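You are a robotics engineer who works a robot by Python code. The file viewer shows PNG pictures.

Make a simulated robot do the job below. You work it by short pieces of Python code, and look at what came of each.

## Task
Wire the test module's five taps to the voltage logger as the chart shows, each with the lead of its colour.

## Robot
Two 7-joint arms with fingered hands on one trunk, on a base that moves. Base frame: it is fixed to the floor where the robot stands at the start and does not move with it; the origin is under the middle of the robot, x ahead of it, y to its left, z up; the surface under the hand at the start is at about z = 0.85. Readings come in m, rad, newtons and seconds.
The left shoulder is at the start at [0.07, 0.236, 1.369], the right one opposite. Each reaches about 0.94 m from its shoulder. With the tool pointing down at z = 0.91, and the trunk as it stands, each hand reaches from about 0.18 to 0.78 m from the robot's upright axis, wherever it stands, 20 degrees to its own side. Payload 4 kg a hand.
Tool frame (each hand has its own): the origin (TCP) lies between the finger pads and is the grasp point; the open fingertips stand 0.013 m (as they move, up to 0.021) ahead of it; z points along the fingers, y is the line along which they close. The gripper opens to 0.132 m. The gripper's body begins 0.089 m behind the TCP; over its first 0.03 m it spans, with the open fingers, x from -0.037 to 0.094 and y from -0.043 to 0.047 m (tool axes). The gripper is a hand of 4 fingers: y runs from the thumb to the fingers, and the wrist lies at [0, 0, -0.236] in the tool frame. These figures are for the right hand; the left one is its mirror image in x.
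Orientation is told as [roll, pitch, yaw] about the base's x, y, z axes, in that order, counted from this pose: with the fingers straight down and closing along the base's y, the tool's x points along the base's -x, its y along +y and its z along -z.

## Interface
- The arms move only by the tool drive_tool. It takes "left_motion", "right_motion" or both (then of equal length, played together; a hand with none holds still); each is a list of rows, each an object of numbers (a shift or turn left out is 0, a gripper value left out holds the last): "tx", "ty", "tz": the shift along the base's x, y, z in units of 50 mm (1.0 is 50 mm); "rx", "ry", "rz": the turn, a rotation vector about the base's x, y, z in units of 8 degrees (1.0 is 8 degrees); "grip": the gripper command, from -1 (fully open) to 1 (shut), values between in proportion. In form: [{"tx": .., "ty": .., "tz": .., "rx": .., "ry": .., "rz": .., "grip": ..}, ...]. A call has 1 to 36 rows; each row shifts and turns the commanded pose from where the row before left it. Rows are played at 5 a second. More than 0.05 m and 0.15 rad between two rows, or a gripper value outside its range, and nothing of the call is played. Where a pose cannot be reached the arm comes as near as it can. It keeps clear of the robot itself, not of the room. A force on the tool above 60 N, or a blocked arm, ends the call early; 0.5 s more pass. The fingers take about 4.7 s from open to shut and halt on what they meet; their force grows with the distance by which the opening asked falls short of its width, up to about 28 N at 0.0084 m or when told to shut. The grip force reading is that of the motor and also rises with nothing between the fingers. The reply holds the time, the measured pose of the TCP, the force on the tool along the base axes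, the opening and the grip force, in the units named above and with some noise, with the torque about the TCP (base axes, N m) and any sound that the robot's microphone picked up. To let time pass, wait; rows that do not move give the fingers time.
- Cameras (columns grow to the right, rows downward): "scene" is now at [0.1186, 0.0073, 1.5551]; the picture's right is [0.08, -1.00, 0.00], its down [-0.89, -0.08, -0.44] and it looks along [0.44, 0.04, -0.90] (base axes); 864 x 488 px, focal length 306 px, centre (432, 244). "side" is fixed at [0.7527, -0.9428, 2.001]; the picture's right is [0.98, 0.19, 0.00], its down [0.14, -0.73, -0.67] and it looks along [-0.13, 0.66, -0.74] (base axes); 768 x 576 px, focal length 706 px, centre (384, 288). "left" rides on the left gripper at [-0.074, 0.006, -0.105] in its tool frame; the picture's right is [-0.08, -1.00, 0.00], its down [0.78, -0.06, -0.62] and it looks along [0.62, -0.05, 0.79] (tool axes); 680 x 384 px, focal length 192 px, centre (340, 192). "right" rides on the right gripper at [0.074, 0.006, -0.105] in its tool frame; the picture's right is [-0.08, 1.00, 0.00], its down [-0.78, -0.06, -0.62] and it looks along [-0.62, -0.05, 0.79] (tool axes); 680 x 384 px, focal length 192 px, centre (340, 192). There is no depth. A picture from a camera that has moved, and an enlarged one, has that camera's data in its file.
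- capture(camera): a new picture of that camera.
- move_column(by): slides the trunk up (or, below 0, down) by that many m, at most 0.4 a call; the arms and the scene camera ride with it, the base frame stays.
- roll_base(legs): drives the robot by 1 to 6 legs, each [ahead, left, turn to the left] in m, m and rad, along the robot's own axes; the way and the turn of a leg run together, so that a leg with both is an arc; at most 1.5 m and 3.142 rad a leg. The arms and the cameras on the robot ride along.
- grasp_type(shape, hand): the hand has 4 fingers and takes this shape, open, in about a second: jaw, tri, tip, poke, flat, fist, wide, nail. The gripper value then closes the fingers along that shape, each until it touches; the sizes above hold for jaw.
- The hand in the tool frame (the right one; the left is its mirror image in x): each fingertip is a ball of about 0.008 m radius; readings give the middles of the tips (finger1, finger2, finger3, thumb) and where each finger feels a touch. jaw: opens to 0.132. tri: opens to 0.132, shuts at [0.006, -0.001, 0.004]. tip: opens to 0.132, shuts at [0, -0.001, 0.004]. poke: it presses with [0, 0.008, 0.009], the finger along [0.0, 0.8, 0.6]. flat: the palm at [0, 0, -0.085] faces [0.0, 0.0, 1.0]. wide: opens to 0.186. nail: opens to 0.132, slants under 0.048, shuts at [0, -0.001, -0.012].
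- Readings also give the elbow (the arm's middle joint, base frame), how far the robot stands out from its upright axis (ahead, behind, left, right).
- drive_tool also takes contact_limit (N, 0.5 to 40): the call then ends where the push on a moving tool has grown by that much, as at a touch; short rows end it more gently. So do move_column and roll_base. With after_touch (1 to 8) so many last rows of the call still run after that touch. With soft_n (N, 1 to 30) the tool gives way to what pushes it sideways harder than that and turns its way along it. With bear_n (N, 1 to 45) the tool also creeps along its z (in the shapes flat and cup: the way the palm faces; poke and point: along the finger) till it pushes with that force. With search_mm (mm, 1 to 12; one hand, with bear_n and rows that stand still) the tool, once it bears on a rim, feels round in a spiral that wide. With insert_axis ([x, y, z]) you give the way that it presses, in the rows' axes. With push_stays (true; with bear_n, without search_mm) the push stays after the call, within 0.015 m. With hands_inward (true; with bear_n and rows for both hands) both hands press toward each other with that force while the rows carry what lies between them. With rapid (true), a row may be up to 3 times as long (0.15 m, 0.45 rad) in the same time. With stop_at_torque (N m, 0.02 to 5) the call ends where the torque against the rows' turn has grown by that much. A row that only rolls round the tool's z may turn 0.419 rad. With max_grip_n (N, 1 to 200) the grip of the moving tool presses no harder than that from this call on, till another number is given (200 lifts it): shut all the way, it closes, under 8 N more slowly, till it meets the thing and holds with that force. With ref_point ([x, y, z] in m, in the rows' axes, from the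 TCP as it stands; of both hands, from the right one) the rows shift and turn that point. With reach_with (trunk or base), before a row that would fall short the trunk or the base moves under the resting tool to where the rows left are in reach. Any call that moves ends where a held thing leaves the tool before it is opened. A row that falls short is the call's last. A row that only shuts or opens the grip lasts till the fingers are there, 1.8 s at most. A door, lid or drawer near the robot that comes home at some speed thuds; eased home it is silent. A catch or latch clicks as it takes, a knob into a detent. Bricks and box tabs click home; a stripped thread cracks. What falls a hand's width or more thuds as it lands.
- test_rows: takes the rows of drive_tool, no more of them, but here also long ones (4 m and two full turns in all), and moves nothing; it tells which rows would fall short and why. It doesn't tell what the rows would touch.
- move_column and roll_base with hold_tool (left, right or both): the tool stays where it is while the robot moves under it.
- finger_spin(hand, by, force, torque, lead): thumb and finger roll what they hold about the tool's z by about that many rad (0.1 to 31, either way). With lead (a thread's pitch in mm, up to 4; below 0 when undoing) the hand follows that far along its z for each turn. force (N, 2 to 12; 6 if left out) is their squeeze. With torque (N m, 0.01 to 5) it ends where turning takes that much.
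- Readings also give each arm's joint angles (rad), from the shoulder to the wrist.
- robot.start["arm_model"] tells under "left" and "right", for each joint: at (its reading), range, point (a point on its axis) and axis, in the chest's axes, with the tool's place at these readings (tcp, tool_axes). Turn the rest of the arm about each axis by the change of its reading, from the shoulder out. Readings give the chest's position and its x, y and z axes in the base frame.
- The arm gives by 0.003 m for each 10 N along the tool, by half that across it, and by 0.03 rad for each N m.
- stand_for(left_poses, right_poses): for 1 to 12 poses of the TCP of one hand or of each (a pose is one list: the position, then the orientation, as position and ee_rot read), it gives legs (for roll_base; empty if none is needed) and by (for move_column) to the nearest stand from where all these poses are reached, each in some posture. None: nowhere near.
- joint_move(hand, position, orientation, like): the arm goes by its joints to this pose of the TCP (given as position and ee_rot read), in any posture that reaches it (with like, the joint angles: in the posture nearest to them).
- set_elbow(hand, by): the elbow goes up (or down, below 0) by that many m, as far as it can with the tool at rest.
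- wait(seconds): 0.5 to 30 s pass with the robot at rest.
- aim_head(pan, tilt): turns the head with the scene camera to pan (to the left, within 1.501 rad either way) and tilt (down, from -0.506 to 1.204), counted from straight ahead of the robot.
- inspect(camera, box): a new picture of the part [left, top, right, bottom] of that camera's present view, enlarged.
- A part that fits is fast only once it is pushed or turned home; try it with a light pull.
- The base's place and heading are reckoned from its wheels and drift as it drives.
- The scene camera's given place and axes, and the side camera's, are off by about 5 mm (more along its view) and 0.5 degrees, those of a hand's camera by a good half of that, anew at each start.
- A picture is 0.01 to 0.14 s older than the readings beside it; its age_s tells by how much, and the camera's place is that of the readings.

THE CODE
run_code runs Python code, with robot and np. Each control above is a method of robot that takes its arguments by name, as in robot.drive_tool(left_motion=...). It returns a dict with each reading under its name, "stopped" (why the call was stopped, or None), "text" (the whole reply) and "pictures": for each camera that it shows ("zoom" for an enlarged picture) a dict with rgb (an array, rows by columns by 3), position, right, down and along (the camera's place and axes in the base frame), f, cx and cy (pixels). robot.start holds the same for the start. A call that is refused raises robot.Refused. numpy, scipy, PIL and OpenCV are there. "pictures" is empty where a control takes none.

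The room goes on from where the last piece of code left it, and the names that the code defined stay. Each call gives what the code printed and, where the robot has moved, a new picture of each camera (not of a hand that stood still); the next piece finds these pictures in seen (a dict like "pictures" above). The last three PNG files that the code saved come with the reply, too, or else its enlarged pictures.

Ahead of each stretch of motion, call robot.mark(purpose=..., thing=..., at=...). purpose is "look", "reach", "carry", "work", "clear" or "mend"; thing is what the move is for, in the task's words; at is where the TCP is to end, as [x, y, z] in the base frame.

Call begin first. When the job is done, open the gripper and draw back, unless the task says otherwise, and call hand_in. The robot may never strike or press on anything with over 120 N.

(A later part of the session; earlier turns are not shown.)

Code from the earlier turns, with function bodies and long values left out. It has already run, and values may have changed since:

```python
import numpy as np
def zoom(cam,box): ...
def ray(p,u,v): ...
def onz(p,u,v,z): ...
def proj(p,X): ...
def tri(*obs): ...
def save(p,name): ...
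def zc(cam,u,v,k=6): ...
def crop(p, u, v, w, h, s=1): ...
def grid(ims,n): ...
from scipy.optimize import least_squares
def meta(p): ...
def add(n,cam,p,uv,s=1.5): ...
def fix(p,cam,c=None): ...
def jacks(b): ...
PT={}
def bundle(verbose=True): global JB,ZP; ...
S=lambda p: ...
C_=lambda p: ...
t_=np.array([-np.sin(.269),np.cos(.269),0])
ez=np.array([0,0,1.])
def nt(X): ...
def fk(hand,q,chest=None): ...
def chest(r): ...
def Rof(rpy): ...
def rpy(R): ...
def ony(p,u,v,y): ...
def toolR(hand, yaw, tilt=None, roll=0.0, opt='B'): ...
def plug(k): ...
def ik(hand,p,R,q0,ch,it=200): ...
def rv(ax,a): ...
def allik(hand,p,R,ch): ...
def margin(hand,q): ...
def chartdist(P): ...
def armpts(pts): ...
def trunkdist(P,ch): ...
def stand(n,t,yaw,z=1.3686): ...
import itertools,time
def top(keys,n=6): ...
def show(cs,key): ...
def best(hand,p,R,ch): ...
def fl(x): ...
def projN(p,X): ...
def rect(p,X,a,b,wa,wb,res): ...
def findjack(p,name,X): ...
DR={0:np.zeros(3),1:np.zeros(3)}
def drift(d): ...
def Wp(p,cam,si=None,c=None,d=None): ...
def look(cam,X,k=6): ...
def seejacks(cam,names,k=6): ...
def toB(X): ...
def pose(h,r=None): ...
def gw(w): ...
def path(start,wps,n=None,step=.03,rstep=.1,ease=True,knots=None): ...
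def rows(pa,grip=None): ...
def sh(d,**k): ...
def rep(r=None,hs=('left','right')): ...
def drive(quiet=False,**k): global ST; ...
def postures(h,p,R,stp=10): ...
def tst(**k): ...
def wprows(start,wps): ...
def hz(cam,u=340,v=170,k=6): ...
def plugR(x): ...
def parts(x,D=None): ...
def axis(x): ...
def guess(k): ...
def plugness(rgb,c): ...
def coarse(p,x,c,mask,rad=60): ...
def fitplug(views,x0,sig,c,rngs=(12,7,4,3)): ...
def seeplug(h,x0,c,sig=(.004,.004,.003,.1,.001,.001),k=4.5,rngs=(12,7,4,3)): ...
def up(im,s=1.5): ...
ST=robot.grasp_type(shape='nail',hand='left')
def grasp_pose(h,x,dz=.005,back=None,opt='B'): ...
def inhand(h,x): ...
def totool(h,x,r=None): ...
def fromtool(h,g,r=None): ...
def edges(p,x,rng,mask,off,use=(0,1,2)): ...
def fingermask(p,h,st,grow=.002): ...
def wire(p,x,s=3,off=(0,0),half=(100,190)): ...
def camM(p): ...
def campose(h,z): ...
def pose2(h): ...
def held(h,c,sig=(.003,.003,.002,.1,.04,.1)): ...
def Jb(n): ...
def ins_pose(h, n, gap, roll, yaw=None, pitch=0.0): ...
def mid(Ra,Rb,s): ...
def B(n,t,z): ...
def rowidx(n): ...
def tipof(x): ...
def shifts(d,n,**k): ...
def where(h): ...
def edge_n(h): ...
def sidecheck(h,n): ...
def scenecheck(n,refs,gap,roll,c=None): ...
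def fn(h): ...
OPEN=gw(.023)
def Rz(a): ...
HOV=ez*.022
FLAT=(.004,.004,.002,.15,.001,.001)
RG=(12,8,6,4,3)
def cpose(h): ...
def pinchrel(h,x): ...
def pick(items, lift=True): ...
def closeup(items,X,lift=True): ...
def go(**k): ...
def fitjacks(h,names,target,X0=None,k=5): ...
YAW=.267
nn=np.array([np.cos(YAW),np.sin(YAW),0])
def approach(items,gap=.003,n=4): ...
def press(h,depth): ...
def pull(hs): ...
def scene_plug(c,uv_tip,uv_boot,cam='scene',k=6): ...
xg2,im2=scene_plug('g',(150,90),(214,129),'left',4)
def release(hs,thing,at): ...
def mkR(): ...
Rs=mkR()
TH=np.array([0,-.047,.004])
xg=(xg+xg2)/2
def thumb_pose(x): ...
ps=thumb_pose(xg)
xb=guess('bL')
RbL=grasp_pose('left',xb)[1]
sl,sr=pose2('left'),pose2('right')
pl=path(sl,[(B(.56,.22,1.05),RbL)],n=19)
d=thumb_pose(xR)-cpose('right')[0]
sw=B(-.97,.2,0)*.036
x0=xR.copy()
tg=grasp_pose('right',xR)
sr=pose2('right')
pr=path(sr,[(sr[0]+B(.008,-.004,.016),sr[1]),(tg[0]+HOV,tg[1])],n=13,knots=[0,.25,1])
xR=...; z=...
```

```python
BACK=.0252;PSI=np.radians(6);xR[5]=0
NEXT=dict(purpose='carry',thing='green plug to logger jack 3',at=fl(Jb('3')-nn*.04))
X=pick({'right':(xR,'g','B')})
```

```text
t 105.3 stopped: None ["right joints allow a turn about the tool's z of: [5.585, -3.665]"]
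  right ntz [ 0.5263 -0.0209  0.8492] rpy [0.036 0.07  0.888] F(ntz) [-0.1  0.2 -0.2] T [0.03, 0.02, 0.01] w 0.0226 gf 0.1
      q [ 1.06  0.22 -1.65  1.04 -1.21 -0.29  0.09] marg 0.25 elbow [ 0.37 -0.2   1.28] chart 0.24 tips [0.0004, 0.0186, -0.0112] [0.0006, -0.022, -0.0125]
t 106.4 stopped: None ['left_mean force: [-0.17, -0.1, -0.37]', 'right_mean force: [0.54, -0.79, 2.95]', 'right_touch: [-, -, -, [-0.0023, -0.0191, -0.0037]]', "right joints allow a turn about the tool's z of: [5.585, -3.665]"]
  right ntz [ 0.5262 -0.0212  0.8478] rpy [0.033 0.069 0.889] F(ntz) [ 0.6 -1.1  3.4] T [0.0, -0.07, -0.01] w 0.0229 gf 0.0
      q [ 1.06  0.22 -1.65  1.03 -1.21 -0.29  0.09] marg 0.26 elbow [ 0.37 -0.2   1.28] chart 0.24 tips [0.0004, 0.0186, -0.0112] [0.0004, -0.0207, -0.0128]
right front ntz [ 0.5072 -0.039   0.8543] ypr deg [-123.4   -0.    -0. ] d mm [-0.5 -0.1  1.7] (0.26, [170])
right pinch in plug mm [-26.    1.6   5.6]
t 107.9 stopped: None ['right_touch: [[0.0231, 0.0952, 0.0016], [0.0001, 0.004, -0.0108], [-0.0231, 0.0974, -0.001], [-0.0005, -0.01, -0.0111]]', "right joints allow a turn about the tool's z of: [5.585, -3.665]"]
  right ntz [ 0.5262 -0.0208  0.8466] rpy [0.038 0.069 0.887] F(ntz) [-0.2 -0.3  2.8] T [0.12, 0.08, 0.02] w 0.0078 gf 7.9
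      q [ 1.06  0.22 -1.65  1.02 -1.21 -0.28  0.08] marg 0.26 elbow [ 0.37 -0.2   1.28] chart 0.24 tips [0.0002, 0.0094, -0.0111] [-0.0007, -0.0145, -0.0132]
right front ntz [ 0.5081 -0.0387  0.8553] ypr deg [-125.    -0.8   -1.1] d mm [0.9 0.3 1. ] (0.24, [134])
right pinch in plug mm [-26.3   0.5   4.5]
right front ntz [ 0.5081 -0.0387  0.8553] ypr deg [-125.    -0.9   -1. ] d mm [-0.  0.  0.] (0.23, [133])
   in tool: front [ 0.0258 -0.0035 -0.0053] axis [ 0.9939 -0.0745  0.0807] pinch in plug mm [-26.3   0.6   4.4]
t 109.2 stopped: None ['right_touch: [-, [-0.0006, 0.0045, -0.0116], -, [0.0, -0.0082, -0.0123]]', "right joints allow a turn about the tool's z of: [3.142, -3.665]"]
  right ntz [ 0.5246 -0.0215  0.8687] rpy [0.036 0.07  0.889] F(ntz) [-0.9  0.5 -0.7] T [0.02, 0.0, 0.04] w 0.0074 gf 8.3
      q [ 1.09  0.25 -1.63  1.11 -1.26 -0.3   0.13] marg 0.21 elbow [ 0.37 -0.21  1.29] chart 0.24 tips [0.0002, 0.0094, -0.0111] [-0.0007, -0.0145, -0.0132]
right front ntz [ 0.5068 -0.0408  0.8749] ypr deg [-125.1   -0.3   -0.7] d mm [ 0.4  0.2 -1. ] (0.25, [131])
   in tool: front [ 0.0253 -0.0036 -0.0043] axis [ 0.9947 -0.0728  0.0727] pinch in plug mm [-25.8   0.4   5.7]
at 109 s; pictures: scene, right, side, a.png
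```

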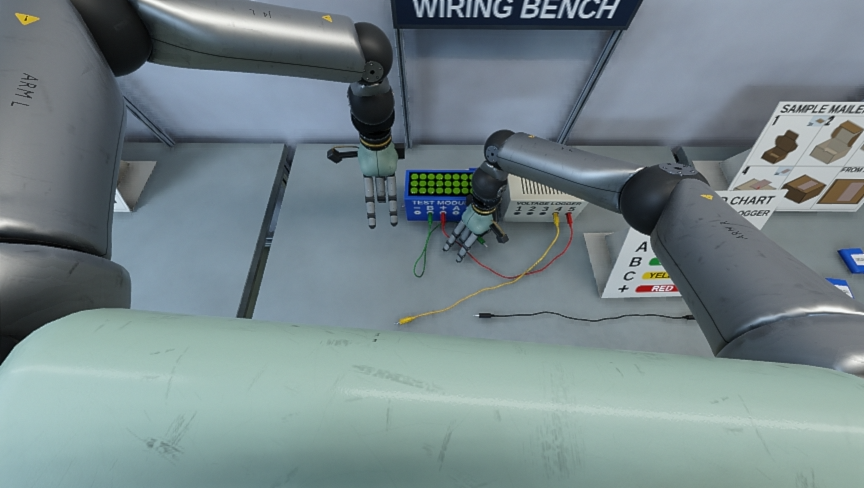

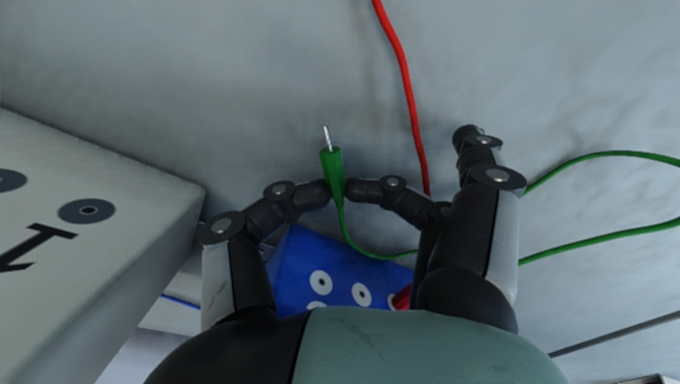

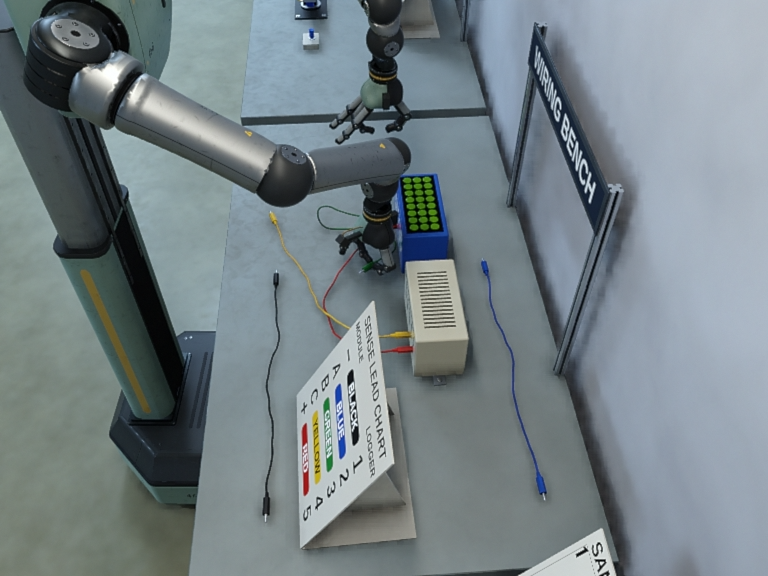

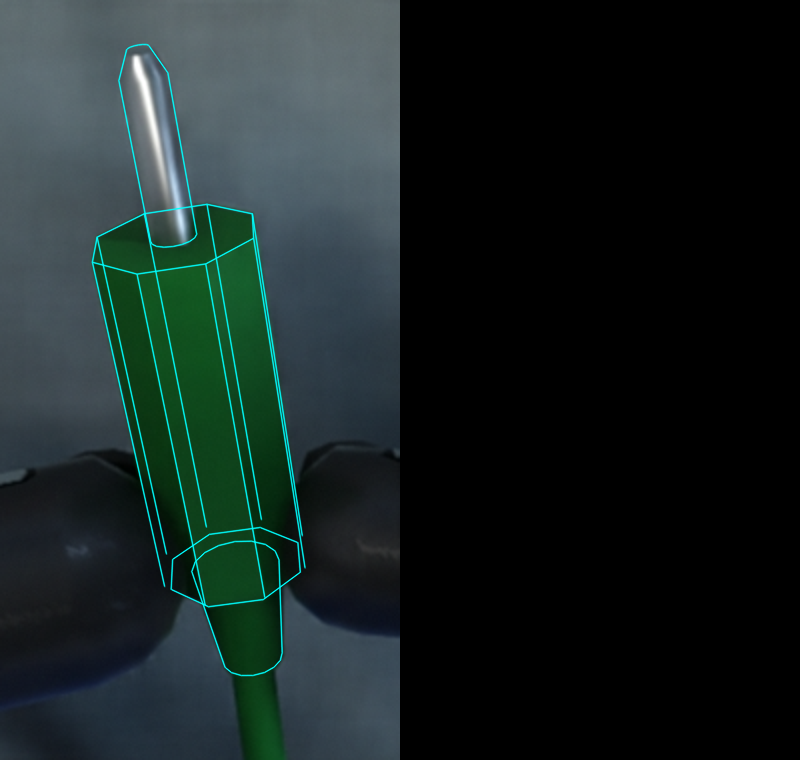

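```python
FACE=.587
tr=ins_pose('right','3',.044,14,yaw=YAW-np.radians(.5));sr=pose2('right')
pr=path(sr,[(B(.517,-.033,.90),mid(sr[1],tr[1],.1)),(B(.497,-.12,.915),mid(sr[1],tr[1],.58)),(B(.502,-.203,.908),mid(sr[1],tr[1],.98)),tr],n=26,knots=[0,.13,.53,.89,1])
if go(right_motion=rows(pr)):
    b=held('right','g');save(b[1],'a.png');xR=b[0]
    yR,jr=fitjacks('right','23','3');save(jr,'b.png');print(nt(yR[:3]-tipof(xR)))
save(up(zoom('scene',[390,190,600,330])),'c.png')
```

```text
t 114.7 stopped: None ['right_touch: [-, [-0.0001, 0.0044, -0.0107], -, [-0.0003, -0.0087, -0.0122]]', "right joints allow a turn about the tool's z of: [5.411, -1.047]"]
  right ntz [ 0.5057 -0.2104  0.8906] rpy [ 0.234  0.088 -2.943] F(ntz) [ 0.2 -0.3  0.1] T [-0.01, -0.01, -0.01] w 0.0073 gf 7.3
      q [ 1.42  0.54 -2.2   1.54 -1.02 -0.31 -2.1 ] marg 0.37 elbow [ 0.36 -0.32  1.38] chart 0.182 tips [0.0002, 0.0094, -0.0111] [-0.0007, -0.0145, -0.0132]
right front ntz [ 0.5304 -0.209   0.8976] ypr deg [ 13.6   0.3 -13. ] d mm [-0.1 -0.4 -0.2] (0.24, [133])
   in tool: front [ 0.0252 -0.0033 -0.004 ] axis [ 0.9959 -0.0568  0.0705] pinch in plug mm [-25.7   0.2   6. ]
right jack 3 ntz [ 0.5881 -0.2094  0.898 ] yaw 0.2673 bias 0.65 res 0.15 [72, 72]
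[ 0.0436 -0.      0.0003]
at 115 s; pictures: scene, right, side, a.png, b.png, c.png
```

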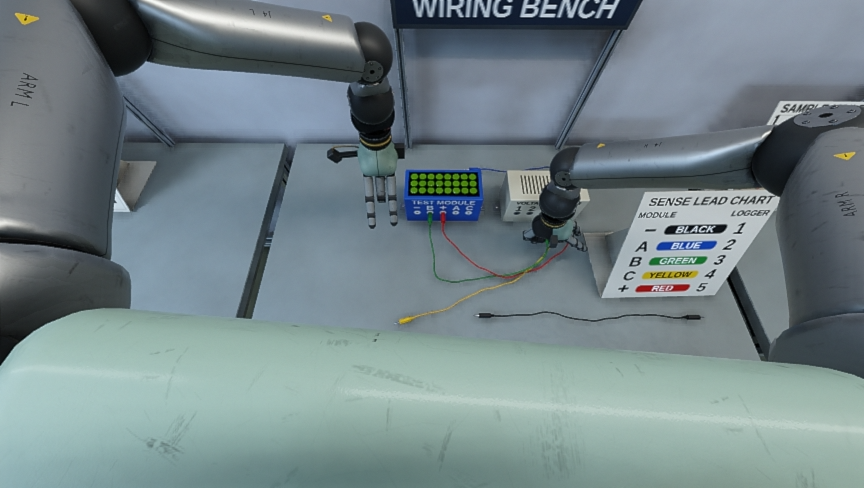

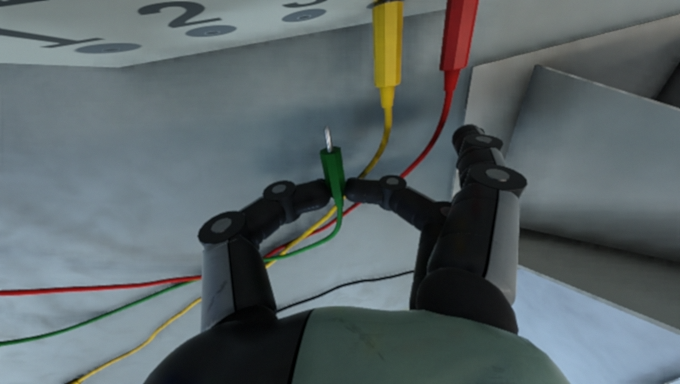

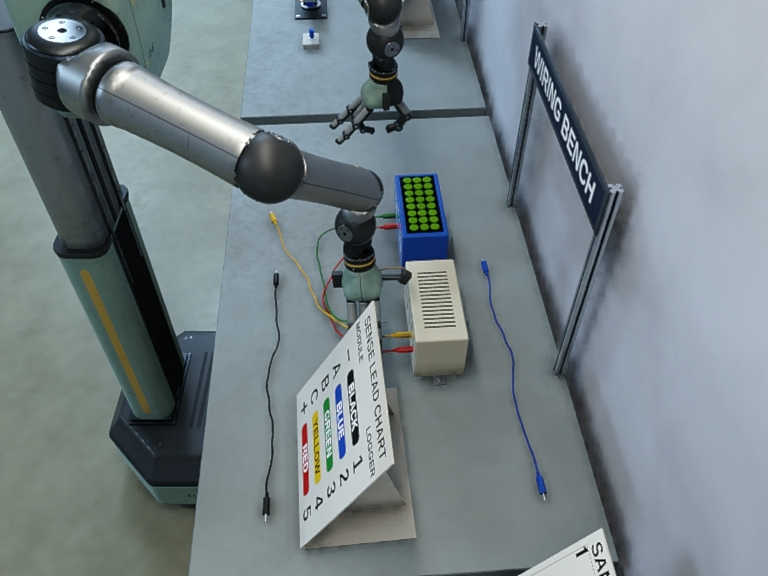

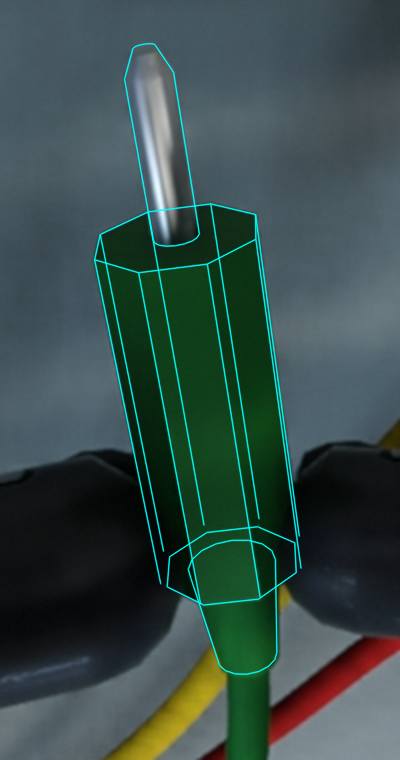

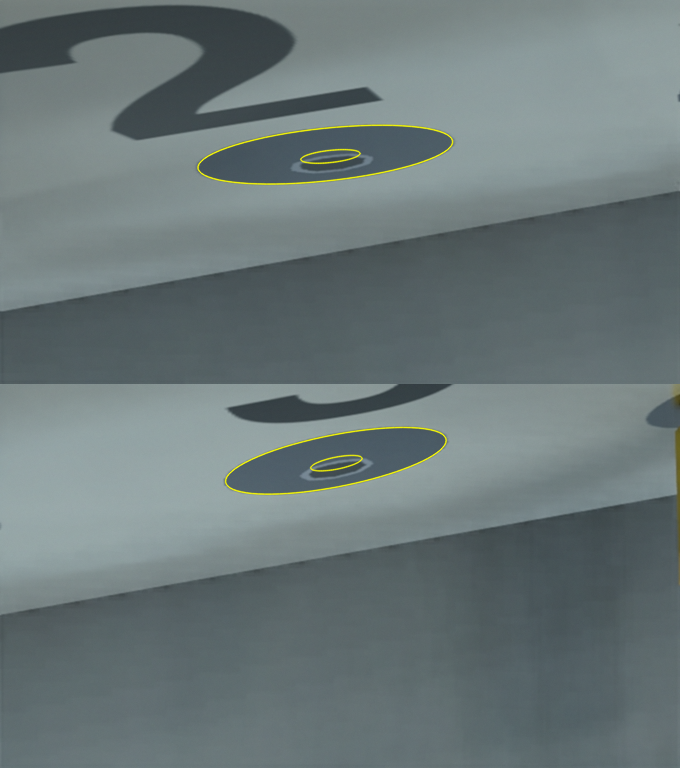

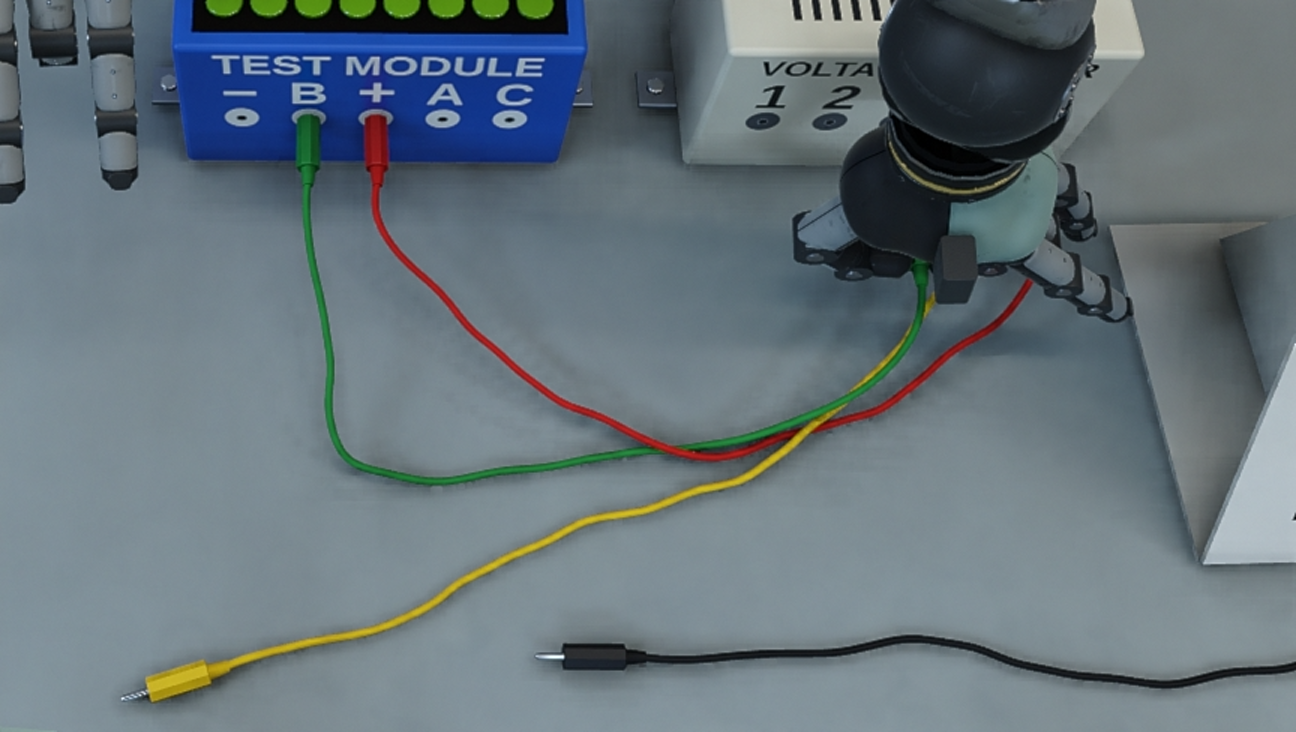

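```python
robot.mark(purpose='work',thing='green plug into logger jack 3',at=fl(pose('right')[0]+nn*.057))
yR2=yR.copy();yR2[:3]-=t_*.0004
E_=approach({'right':(xR,yR2)},n=5)
save(sidecheck('right','3'),'a.png')
```

```text
t 116.2 stopped: None ['right_touch: [[0.023, 0.0718, 0.0066], [0.0004, 0.0041, -0.011], -, [0.0003, -0.0085, -0.0119]]', "right joints allow a turn about the tool's z of: [5.585, -1.047]"]
  right ntz [ 0.546  -0.2111  0.8903] rpy [ 0.234  0.088 -2.944] F(ntz) [-0.6 -1.2 -0.8] T [-0.01, -0.02, -0.02] w 0.0072 gf 7.2
      q [ 1.41  0.47 -2.18  1.38 -1.01 -0.23 -2.17] marg 0.38 elbow [ 0.38 -0.3   1.38] chart 0.178 tips [0.0002, 0.0094, -0.0111] [-0.0007, -0.0145, -0.0132]
right pin tip from hole mouth (n,t,z) mm [-3.7 -0.5 -0.6]
at 116 s; pictures: scene, right, side, a.png
```

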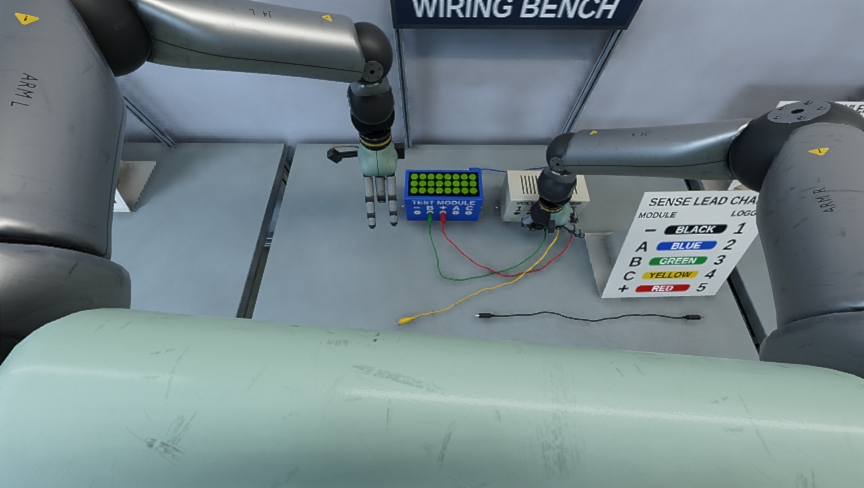

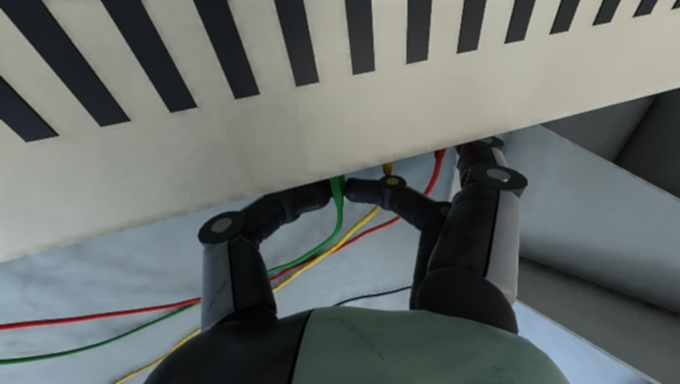

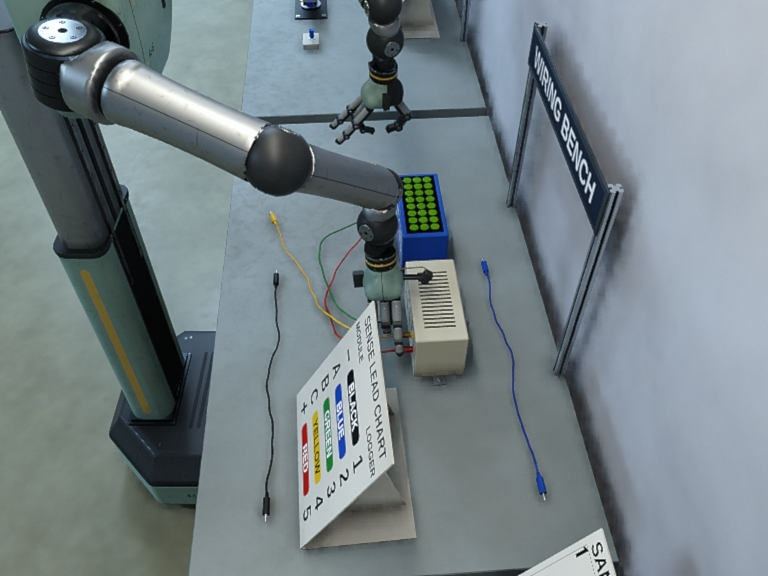

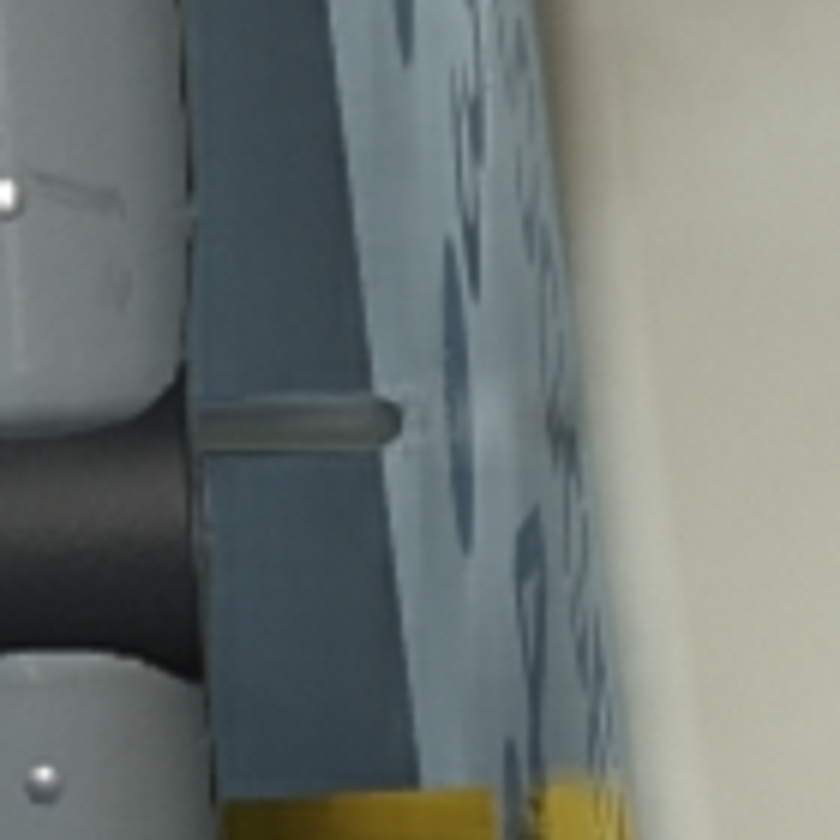

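```python
drive(right_motion=[sh(t_*.0009+ez*.0009+nn*.0005)]+[sh(nn*.0014)]*4,contact_limit=5.5);d=where('right')
save(sidecheck('right','3'),'a.png')
```

```text
t 117.5 stopped: None ['right_touch: [[0.0223, 0.0728, 0.0085], [-0.0003, 0.0045, -0.0104], -, [0.0002, -0.0071, -0.0114]]', "right joints allow a turn about the tool's z of: [5.76, -0.873]"]
  right ntz [ 0.5512 -0.2107  0.8913] rpy [ 0.234  0.088 -2.944] F(ntz) [-1.4 -0.  -0.1] T [-0.01, -0.05, 0.0] w 0.0072 gf 7.6
      q [ 1.41  0.46 -2.18  1.35 -1.01 -0.22 -2.18] marg 0.38 elbow [ 0.38 -0.29  1.38] chart 0.18 tips [0.0002, 0.0094, -0.0111] [-0.0007, -0.0145, -0.0132]
right pin tip from hole mouth (n,t,z) mm [2.2 1.3 0.8]
at 118 s; pictures: scene, right, side, a.png
```

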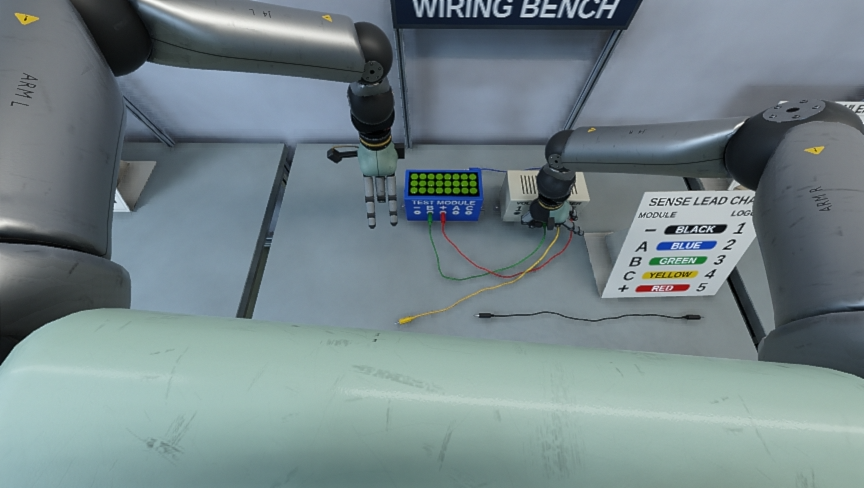

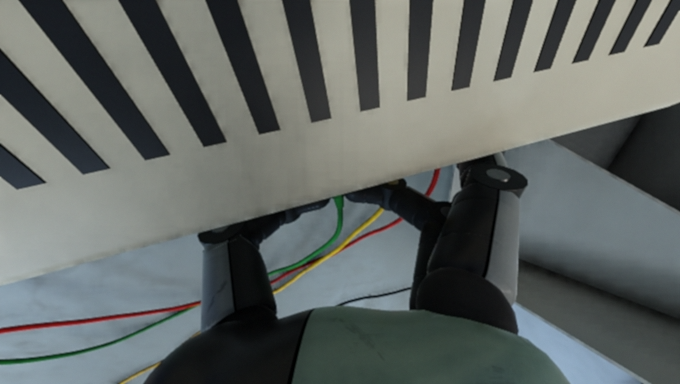

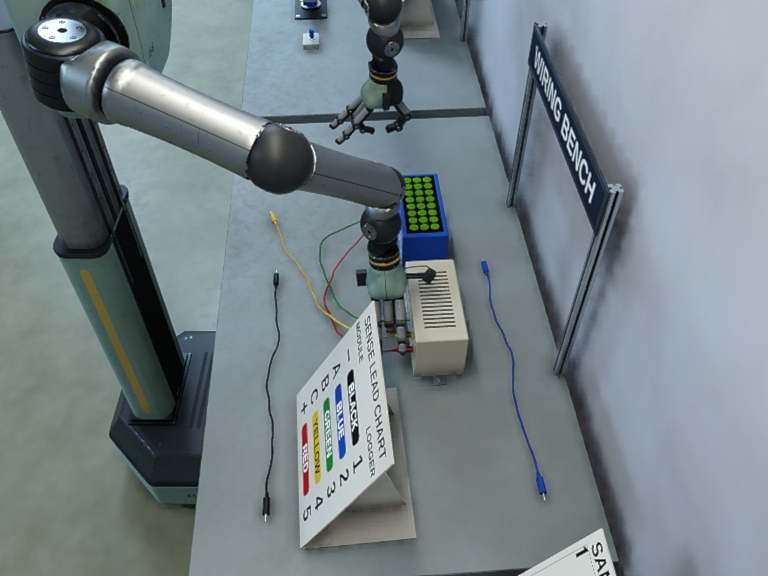

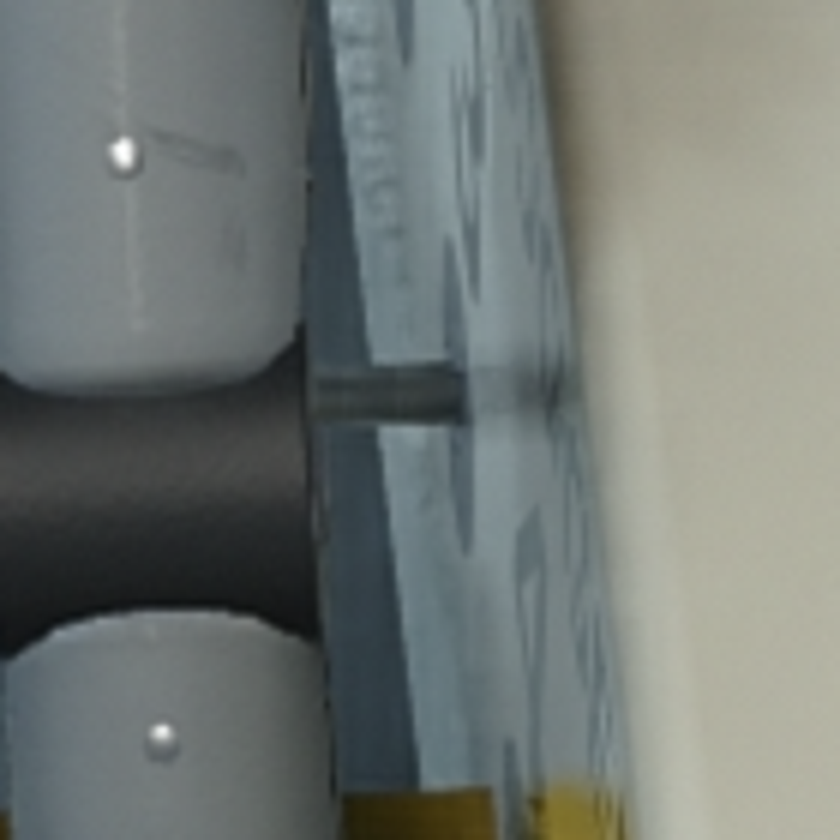

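```python
def pull(hs):
    drive(**{h+'_motion':[sh(-nn*(.0037+max(0,-fn(h))*.0005)/3)]*3+[{},{}] for h in hs})
    for h in hs: where(h)
if press('right',.0028): pull(['right'])
```

```text
t 119.7 stopped: None ['left_mean force: [-0.35, 0.21, -0.13]', 'right_mean force: [-9.12, -3.24, 1.65]', 'right_touch: [[0.0221, 0.0739, 0.0063], [0.0, 0.0048, -0.0108], -, [-0.0005, -0.0076, -0.0114]]', "right joints allow a turn about the tool's z of: [6.283, -0.873]", 'heard: snap']
  right ntz [ 0.5642 -0.2113  0.8915] rpy [ 0.238  0.085 -2.943] F(ntz) [-9.7 -0.4  1.3] T [-0.01, -0.12, 0.02] w 0.0058 gf 13.6
      q [ 1.37  0.45 -2.12  1.27 -1.04 -0.22 -2.25] marg 0.42 elbow [ 0.37 -0.29  1.37] chart 0.181 tips [0.0002, 0.0094, -0.0111] [0.0001, -0.014, -0.0129]
right pin tip from hole mouth (n,t,z) mm [14.5  0.2 -0.2]
t 120.8 stopped: None ['left_mean force: [0.01, 0.22, 0.16]', 'right_mean force: [4.11, -0.72, 0.0]', 'right_touch: [[0.0223, 0.0743, 0.0081], [-0.0007, 0.0052, -0.0107], -, [0.0004, -0.0069, -0.0109]]', "right joints allow a turn about the tool's z of: [5.76, -0.873]"]
  right ntz [ 0.5619 -0.2097  0.8915] rpy [ 0.234  0.092 -2.943] F(ntz) [ 4.3 -1.4 -1.4] T [-0.05, 0.04, -0.03] w 0.0054 gf 14.1
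      q [ 1.37  0.46 -2.12  1.3  -1.04 -0.24 -2.23] marg 0.43 elbow [ 0.38 -0.29  1.37] chart 0.181 tips [0.0002, 0.0094, -0.0111] [0.0001, -0.014, -0.0129]
right pin tip from hole mouth (n,t,z) mm [12.8  1.2  0.6]
at 121 s; pictures: scene, right, side
```

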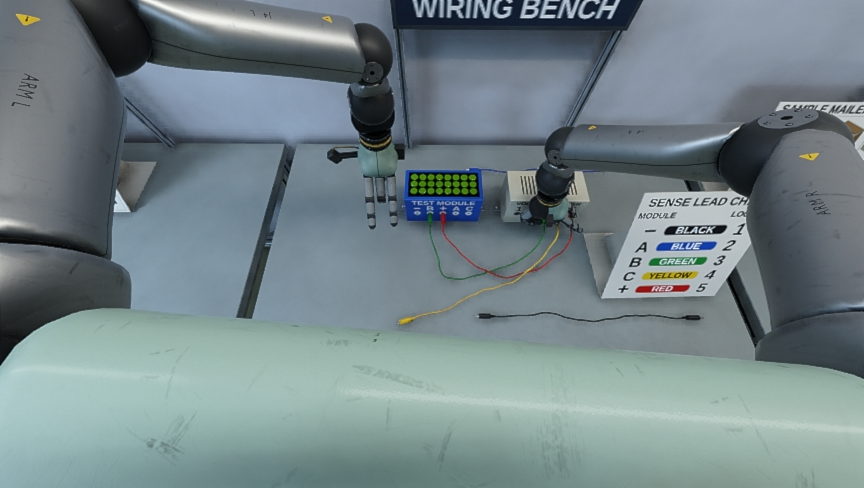

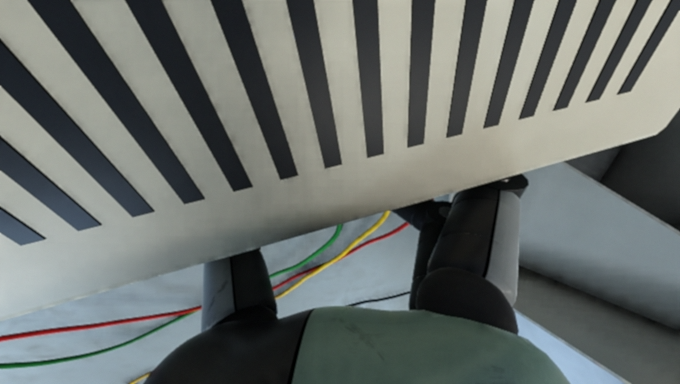

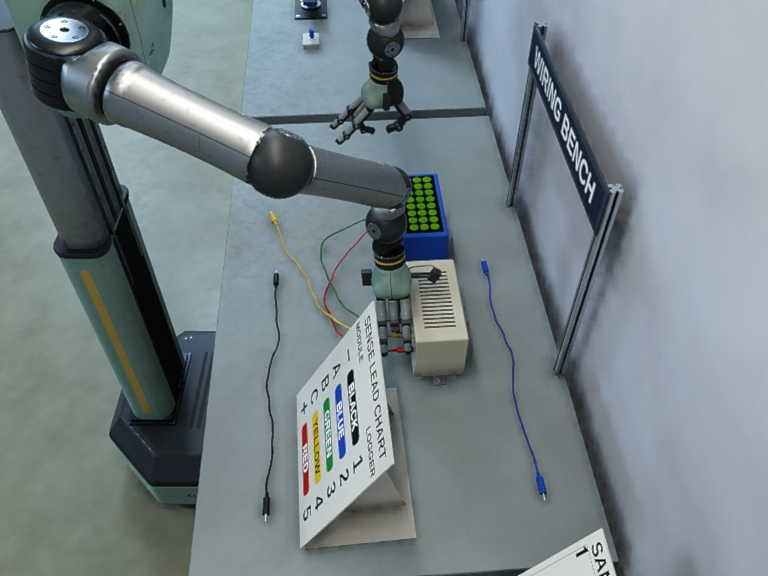

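```python
def best(hand,p,R,ch,opt='B'):
    q,pts=allik(hand,p,R,ch)
    k=(q[:,1]<1.5)&((q[:,6]<0.9) if opt=='B' else (q[:,6]>0))&(q[:,2]<-1.2);q=q[k];pts=pts[k]
    if not len(q): return -1,None,None
    A=armpts(pts)
    m=np.minimum(margin(hand,q),np.minimum((chartdist(A).min(1)-.06)*10,(trunkdist(A[:,6:],ch).min(1)-.06)*10))
    i=m.argmax();return m[i],q[i],pts[i]
xy,im=scene_plug('y',(393,324),(417,316));save(im,'a.png')
def insn(h,n,opt,gap=0):
    s=(1 if h=='left' else -1)*(1 if opt=='B' else -1);return Jb(n)-nn*(.025+gap)-ez*.006,toolR(h,YAW+s*np.radians(5),roll=-s*np.radians(14),opt=opt)
PO={'bLp':('left',*grasp_pose('left',guess('bL')),'B'),'bRp':('right',*grasp_pose('right',guess('bR')),'B'),
    'bLi':('left',*insn('left','A','B',.05),'B'),'bRi':('right',*insn('right','2','B',.05),'B'),
    'bLh':('left',B(.62,.12,1.1),toolR('left',1.2),'B'),'bRh':('right',B(.64,-.25,1.1),toolR('right',-.8),'B'),
    'yLp':('left',*grasp_pose('left',xy),'B'),'yLi':('left',*insn('left','C','B',.05),'B'),
    'kLp':('left',*grasp_pose('left',guess('kL'),opt='A'),'A'),'kRp':('right',*grasp_pose('right',guess('kR')),'B'),
    'kLi':('left',*insn('left','-','A'),'A'),'kRi':('right',*insn('right','1','B'),'B')}
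RES={}
for key in itertools.product((0,.05,.1,.14,.18),(-.28,-.22,-.16,-.1,-.04),(0,.1,.2,.27,.35),(1.35,1.4,1.447)):
    ch=stand(*key);RES[key]={k:best(*v[:3],ch,v[3])[0] for k,v in PO.items()}
for cs in ('b','by','byk','yk','k'):
    keys=[k for k in PO if k[0] in cs];print(keys);top(keys,5)
print(ST['robot x, y, heading'],nt(np.array(ST['chest position'])))
```

```text
scene y front [0.2948 0.1833 0.854 ] yaw 123.0460302296576 (0.24, [55])
['bLp', 'bRp', 'bLi', 'bRi', 'bLh', 'bRh']
   (0.18, -0.1, 0.27, 1.35) [0.36 0.41 0.27 0.3  0.3  0.32]
   (0.18, -0.16, 0.35, 1.35) [0.36 0.41 0.26 0.27 0.26 0.34]
   (0.18, -0.1, 0.27, 1.4) [0.28 0.44 0.25 0.29 0.27 0.35]
   (0.18, -0.16, 0.35, 1.4) [0.28 0.47 0.24 0.26 0.3  0.37]
   (0.14, -0.16, 0.27, 1.35) [0.34 0.36 0.25 0.24 0.23 0.36]
['bLp', 'bRp', 'bLi', 'bRi', 'bLh', 'bRh', 'yLp', 'yLi']
   (0.18, -0.16, 0.27, 1.447) [0.34 0.37 0.29 0.22 0.25 0.39 0.33 0.27]
   (0.18, -0.16, 0.35, 1.4) [0.28 0.47 0.24 0.26 0.3  0.37 0.2  0.26]
   (0.18, -0.16, 0.27, 1.4) [0.4  0.45 0.24 0.22 0.21 0.38 0.18 0.25]
   (0.18, -0.1, 0.27, 1.4) [0.28 0.44 0.25 0.29 0.27 0.35 0.17 0.26]
   (0.18, -0.16, 0.2, 1.4) [0.43 0.42 0.26 0.17 0.23 0.4  0.17 0.22]
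['bLp', 'bRp', 'bLi', 'bRi', 'bLh', 'bRh', 'yLp', 'yLi', 'kLp', 'kRp', 'kLi', 'kRi']
   (0.18, -0.16, 0.27, 1.447) [0.34 0.37 0.29 0.22 0.25 0.39 0.33 0.27 0.41 0.4  0.67 0.19]
   (0.18, -0.22, 0.35, 1.4) [0.4  0.46 0.24 0.16 0.21 0.4  0.25 0.28 0.17 0.18 0.59 0.13]
   (0.18, -0.16, 0.2, 1.4) [0.43 0.42 0.26 0.17 0.23 0.4  0.17 0.22 0.17 0.27 0.52 0.13]
   (0.18, -0.22, 0.35, 1.447) [0.28 0.5  0.31 0.16 0.27 0.4  0.4  0.29 0.24 0.33 0.69 0.12]
   (0.14, -0.22, 0.27, 1.4) [0.35 0.2  0.28 0.14 0.19 0.4  0.28 0.29 0.17 0.24 0.61 0.06]
['yLp', 'yLi', 'kLp', 'kRp', 'kLi', 'kRi']
   (0.05, -0.1, 0.35, 1.447) [0.49 0.32 0.37 0.63 0.65 0.33]
   (0.05, -0.04, 0.2, 1.447) [0.47 0.31 0.35 0.71 0.66 0.33]
   (0.05, -0.04, 0.27, 1.447) [0.46 0.31 0.36 0.76 0.66 0.34]
   (0.1, -0.04, 0.2, 1.447) [0.4  0.3  0.37 0.71 0.67 0.33]
   (0.14, -0.04, 0.2, 1.447) [0.36 0.3  0.38 0.65 0.66 0.31]
['kLp', 'kRp', 'kLi', 'kRi']
   (0.05, -0.04, 0.27, 1.447) [0.36 0.76 0.66 0.34]
   (0.05, -0.04, 0.35, 1.447) [0.36 0.75 0.64 0.33]
   (0.05, -0.04, 0.2, 1.447) [0.35 0.71 0.66 0.33]
   (0.1, -0.04, 0.27, 1.447) [0.37 0.69 0.66 0.33]
   (0.05, -0.1, 0.35, 1.447) [0.37 0.63 0.65 0.33]
[-0.0142, 0.1065, 0.192] [0.0268 0.1048 1.4516]
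at 121 s; pictures: a.png
```

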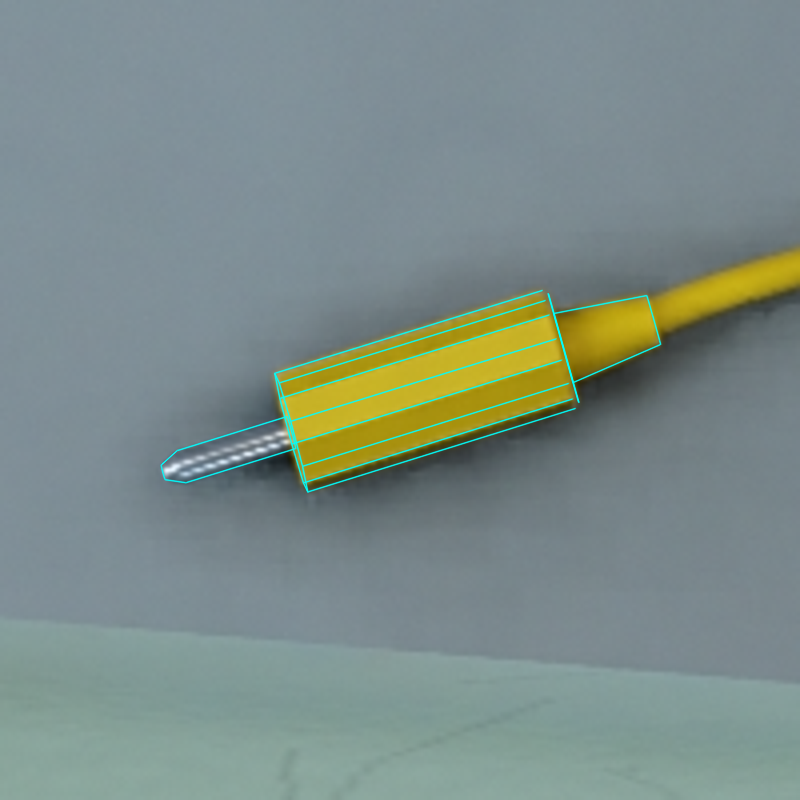

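```python
YL_W=drift(DR[1])[0]@xy[:3]+drift(DR[1])[1];PT['yLt']=YL_W+axis(xy)*.014;PT['yLb']=YL_W-axis(xy)*.04
RbR=grasp_pose('right',guess('bR'))[1]
if release(['right'],'green plug',B(.58,-.19,1.04)):
    sr=pose2('right')
    pr=path(sr,[(sr[0]-sr[1][:,2]*.024-nn*.004,sr[1]),(B(.555,-.185,.995),mid(sr[1],RbR,.06)),(B(.59,-.2,1.04),RbR)],n=20,knots=[0,.09,.3,1])
    if go(right_motion=rows(pr)):
        robot.mark(purpose='reach',thing='blue lead',at=fl(grasp_pose('right',guess('bR'))[0]))
        ST=robot.roll_base(legs=[[.154,-.241,.078]]);rep();print(ST['robot x, y, heading'],nt(np.array(ST['chest position'])))
```

```text
t 122.9 stopped: None ['left_mean force: [-0.13, 0.07, 0.07]', 'right_mean force: [0.26, -0.06, -0.08]', "right joints allow a turn about the tool's z of: [6.283, -0.873]"]
  right ntz [ 0.5615 -0.2101  0.8916] rpy [ 0.235  0.086 -2.944] F(ntz) [ 0.4 -0.  -0.1] T [-0.01, 0.04, 0.01] w 0.0233 gf 0.0
      q [ 1.37  0.46 -2.12  1.3  -1.04 -0.23 -2.24] marg 0.42 elbow [ 0.38 -0.29  1.37] chart 0.182 tips [-0.0006, 0.0194, -0.0113] [-0.0006, -0.0204, -0.0131]
t 127.3 stopped: None ["right joints allow a turn about the tool's z of: [3.84, -2.443]"]
  right ntz [ 0.5899 -0.1995  1.0384] rpy [0.04  0.069 1.761] F(ntz) [ 0.2  0.1 -0.4] T [0.0, 0.02, 0.03] w 0.0233 gf 0.1
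      q [ 1.62  0.55 -2.    1.34 -1.26  0.11 -0.76] marg 0.2 elbow [ 0.37 -0.31  1.46] chart 0.235 tips [0.0003, 0.0204, -0.0117] [0.0005, -0.0215, -0.0129]
t 129.9 stopped: None []
  left ntz [0.6956 0.0226 1.0507] rpy [ 0.039 -0.071  2.021] F(ntz) [-0.7 -0.1 -0.8] T [0.01, 0.0, 0.0] w 0.0231 gf 0.0
      q [ 1.69  0.42 -2.04  1.61 -1.22  0.11 -0.21] marg 0.24 elbow [0.56 0.22 1.48] chart 0.425 tips [0.0005, 0.0189, -0.0112] [0.0001, -0.0218, -0.0128]
  right ntz [ 0.7573 -0.3952  1.0396] rpy [0.04  0.07  1.842] F(ntz) [ 0.2  0.  -0.6] T [-0.02, 0.0, 0.01] w 0.0233 gf 0.1
      q [ 1.62  0.55 -2.    1.34 -1.26  0.11 -0.76] marg 0.21 elbow [ 0.55 -0.53  1.45] chart 0.294 tips [0.0003, 0.0204, -0.0117] [0.0005, -0.0215, -0.0129]
[0.1933, -0.0812, 0.273] [ 0.1718 -0.1332  1.4533]
at 130 s; pictures: scene, right, left, side
```

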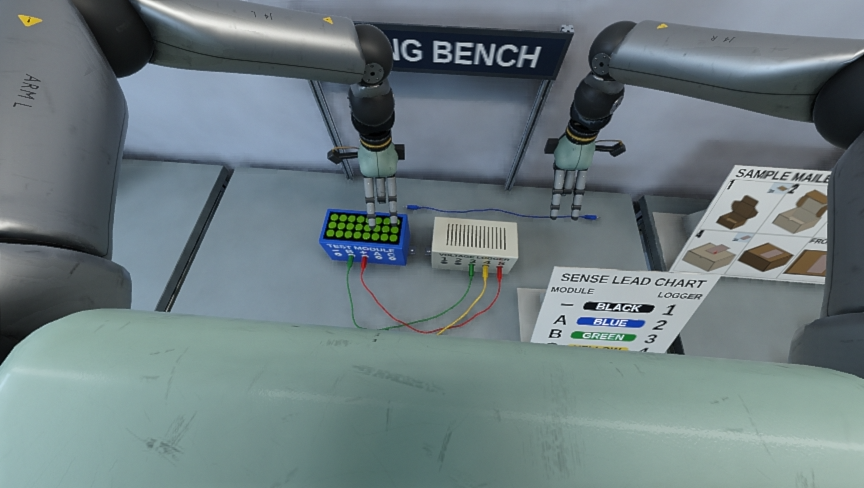

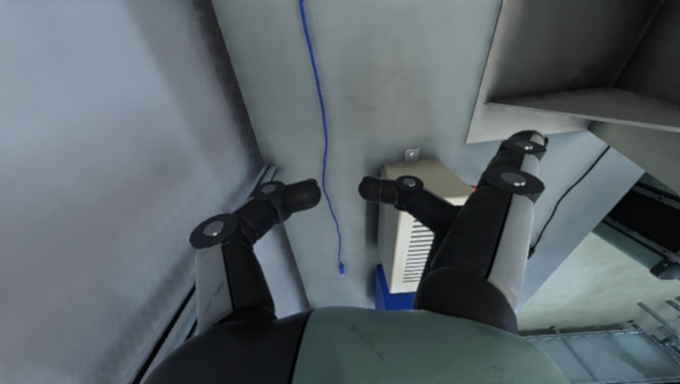

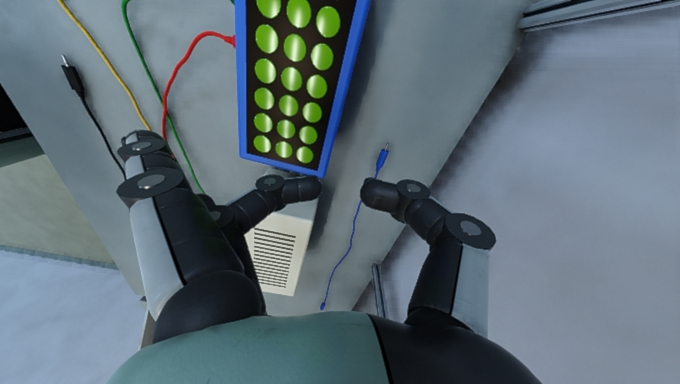

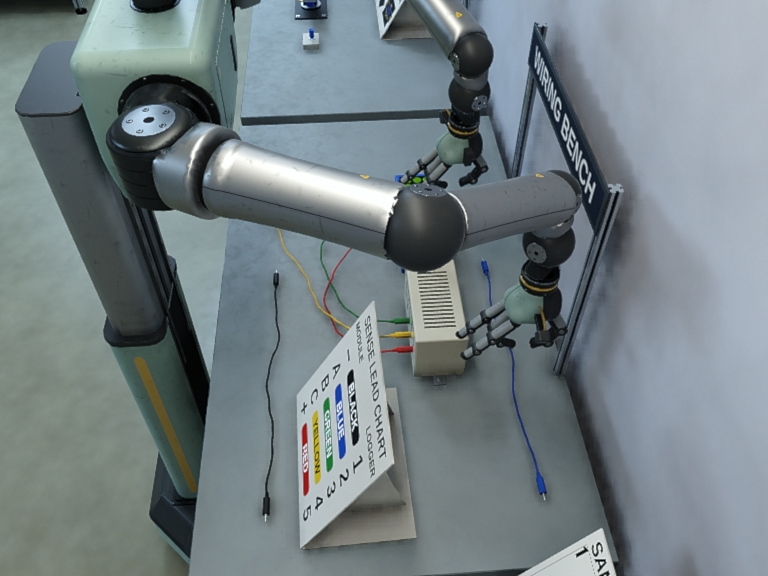

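```python
SI=2;DR[2]=DR[1].copy()
J2=seejacks('scene','-AC12')
xbL,i1=scene_plug('b',(407,206),(422,210));xbR,i2=scene_plug('b',(599,218),(581,217))
xbL2,i3=scene_plug('b',(388,142),(377,173),'left')
save(grid([i1,i2,i3],3),'a.png')
A_=[];B_=[]
for n,cam,z,uv,im,inf in J2:
    A_.append(onz(fix(z,'scene'),*uv,.8965));B_.append(PT['J'+n])
for x,k in((xbL,'bL'),(xbR,'bR'),(xbL2,'bL')): A_.append(tipof(x));B_.append(PT[k+'t'])
A_=np.array(A_);B_=np.array(B_)
s=least_squares(lambda d:(A_@drift(d)[0].T+drift(d)[1]-B_)[:,:2].ravel(),np.zeros(3));DR[2]=s.x;print(DR[2],np.round(s.fun*1000,1))
zg=fix(zc('scene',420,228,6),'scene');save(up(zg),'b.png')
```

```text
scene - [18.6 18.8  4.  -6. ]
scene A [18.5 18.8  3.5 -6.4]
scene C [18.6 18.8  3.3 -6.6]
scene 1 [18.2 17.7  2.  -8.3]
scene 2 [18.2 17.7  1.7 -8.7]
scene b front [ 0.7771 -0.0132  0.854 ] yaw 106.61003930221668 (0.23, [42])
scene b front [ 0.7864 -0.573   0.854 ] yaw -73.70697950806105 (0.21, [42])
left b front [ 0.7763 -0.0151  0.854 ] yaw 106.36175204590167 (0.24, [108])
[0.003  0.0021 0.004 ] [-0.1 -0.3 -0.   0.2  0.   0.3 -0.1  0.3 -0.2  0.5  0.2  0.1  0.1  0.6
  0.  -1.8]
at 130 s; pictures: b.png
```

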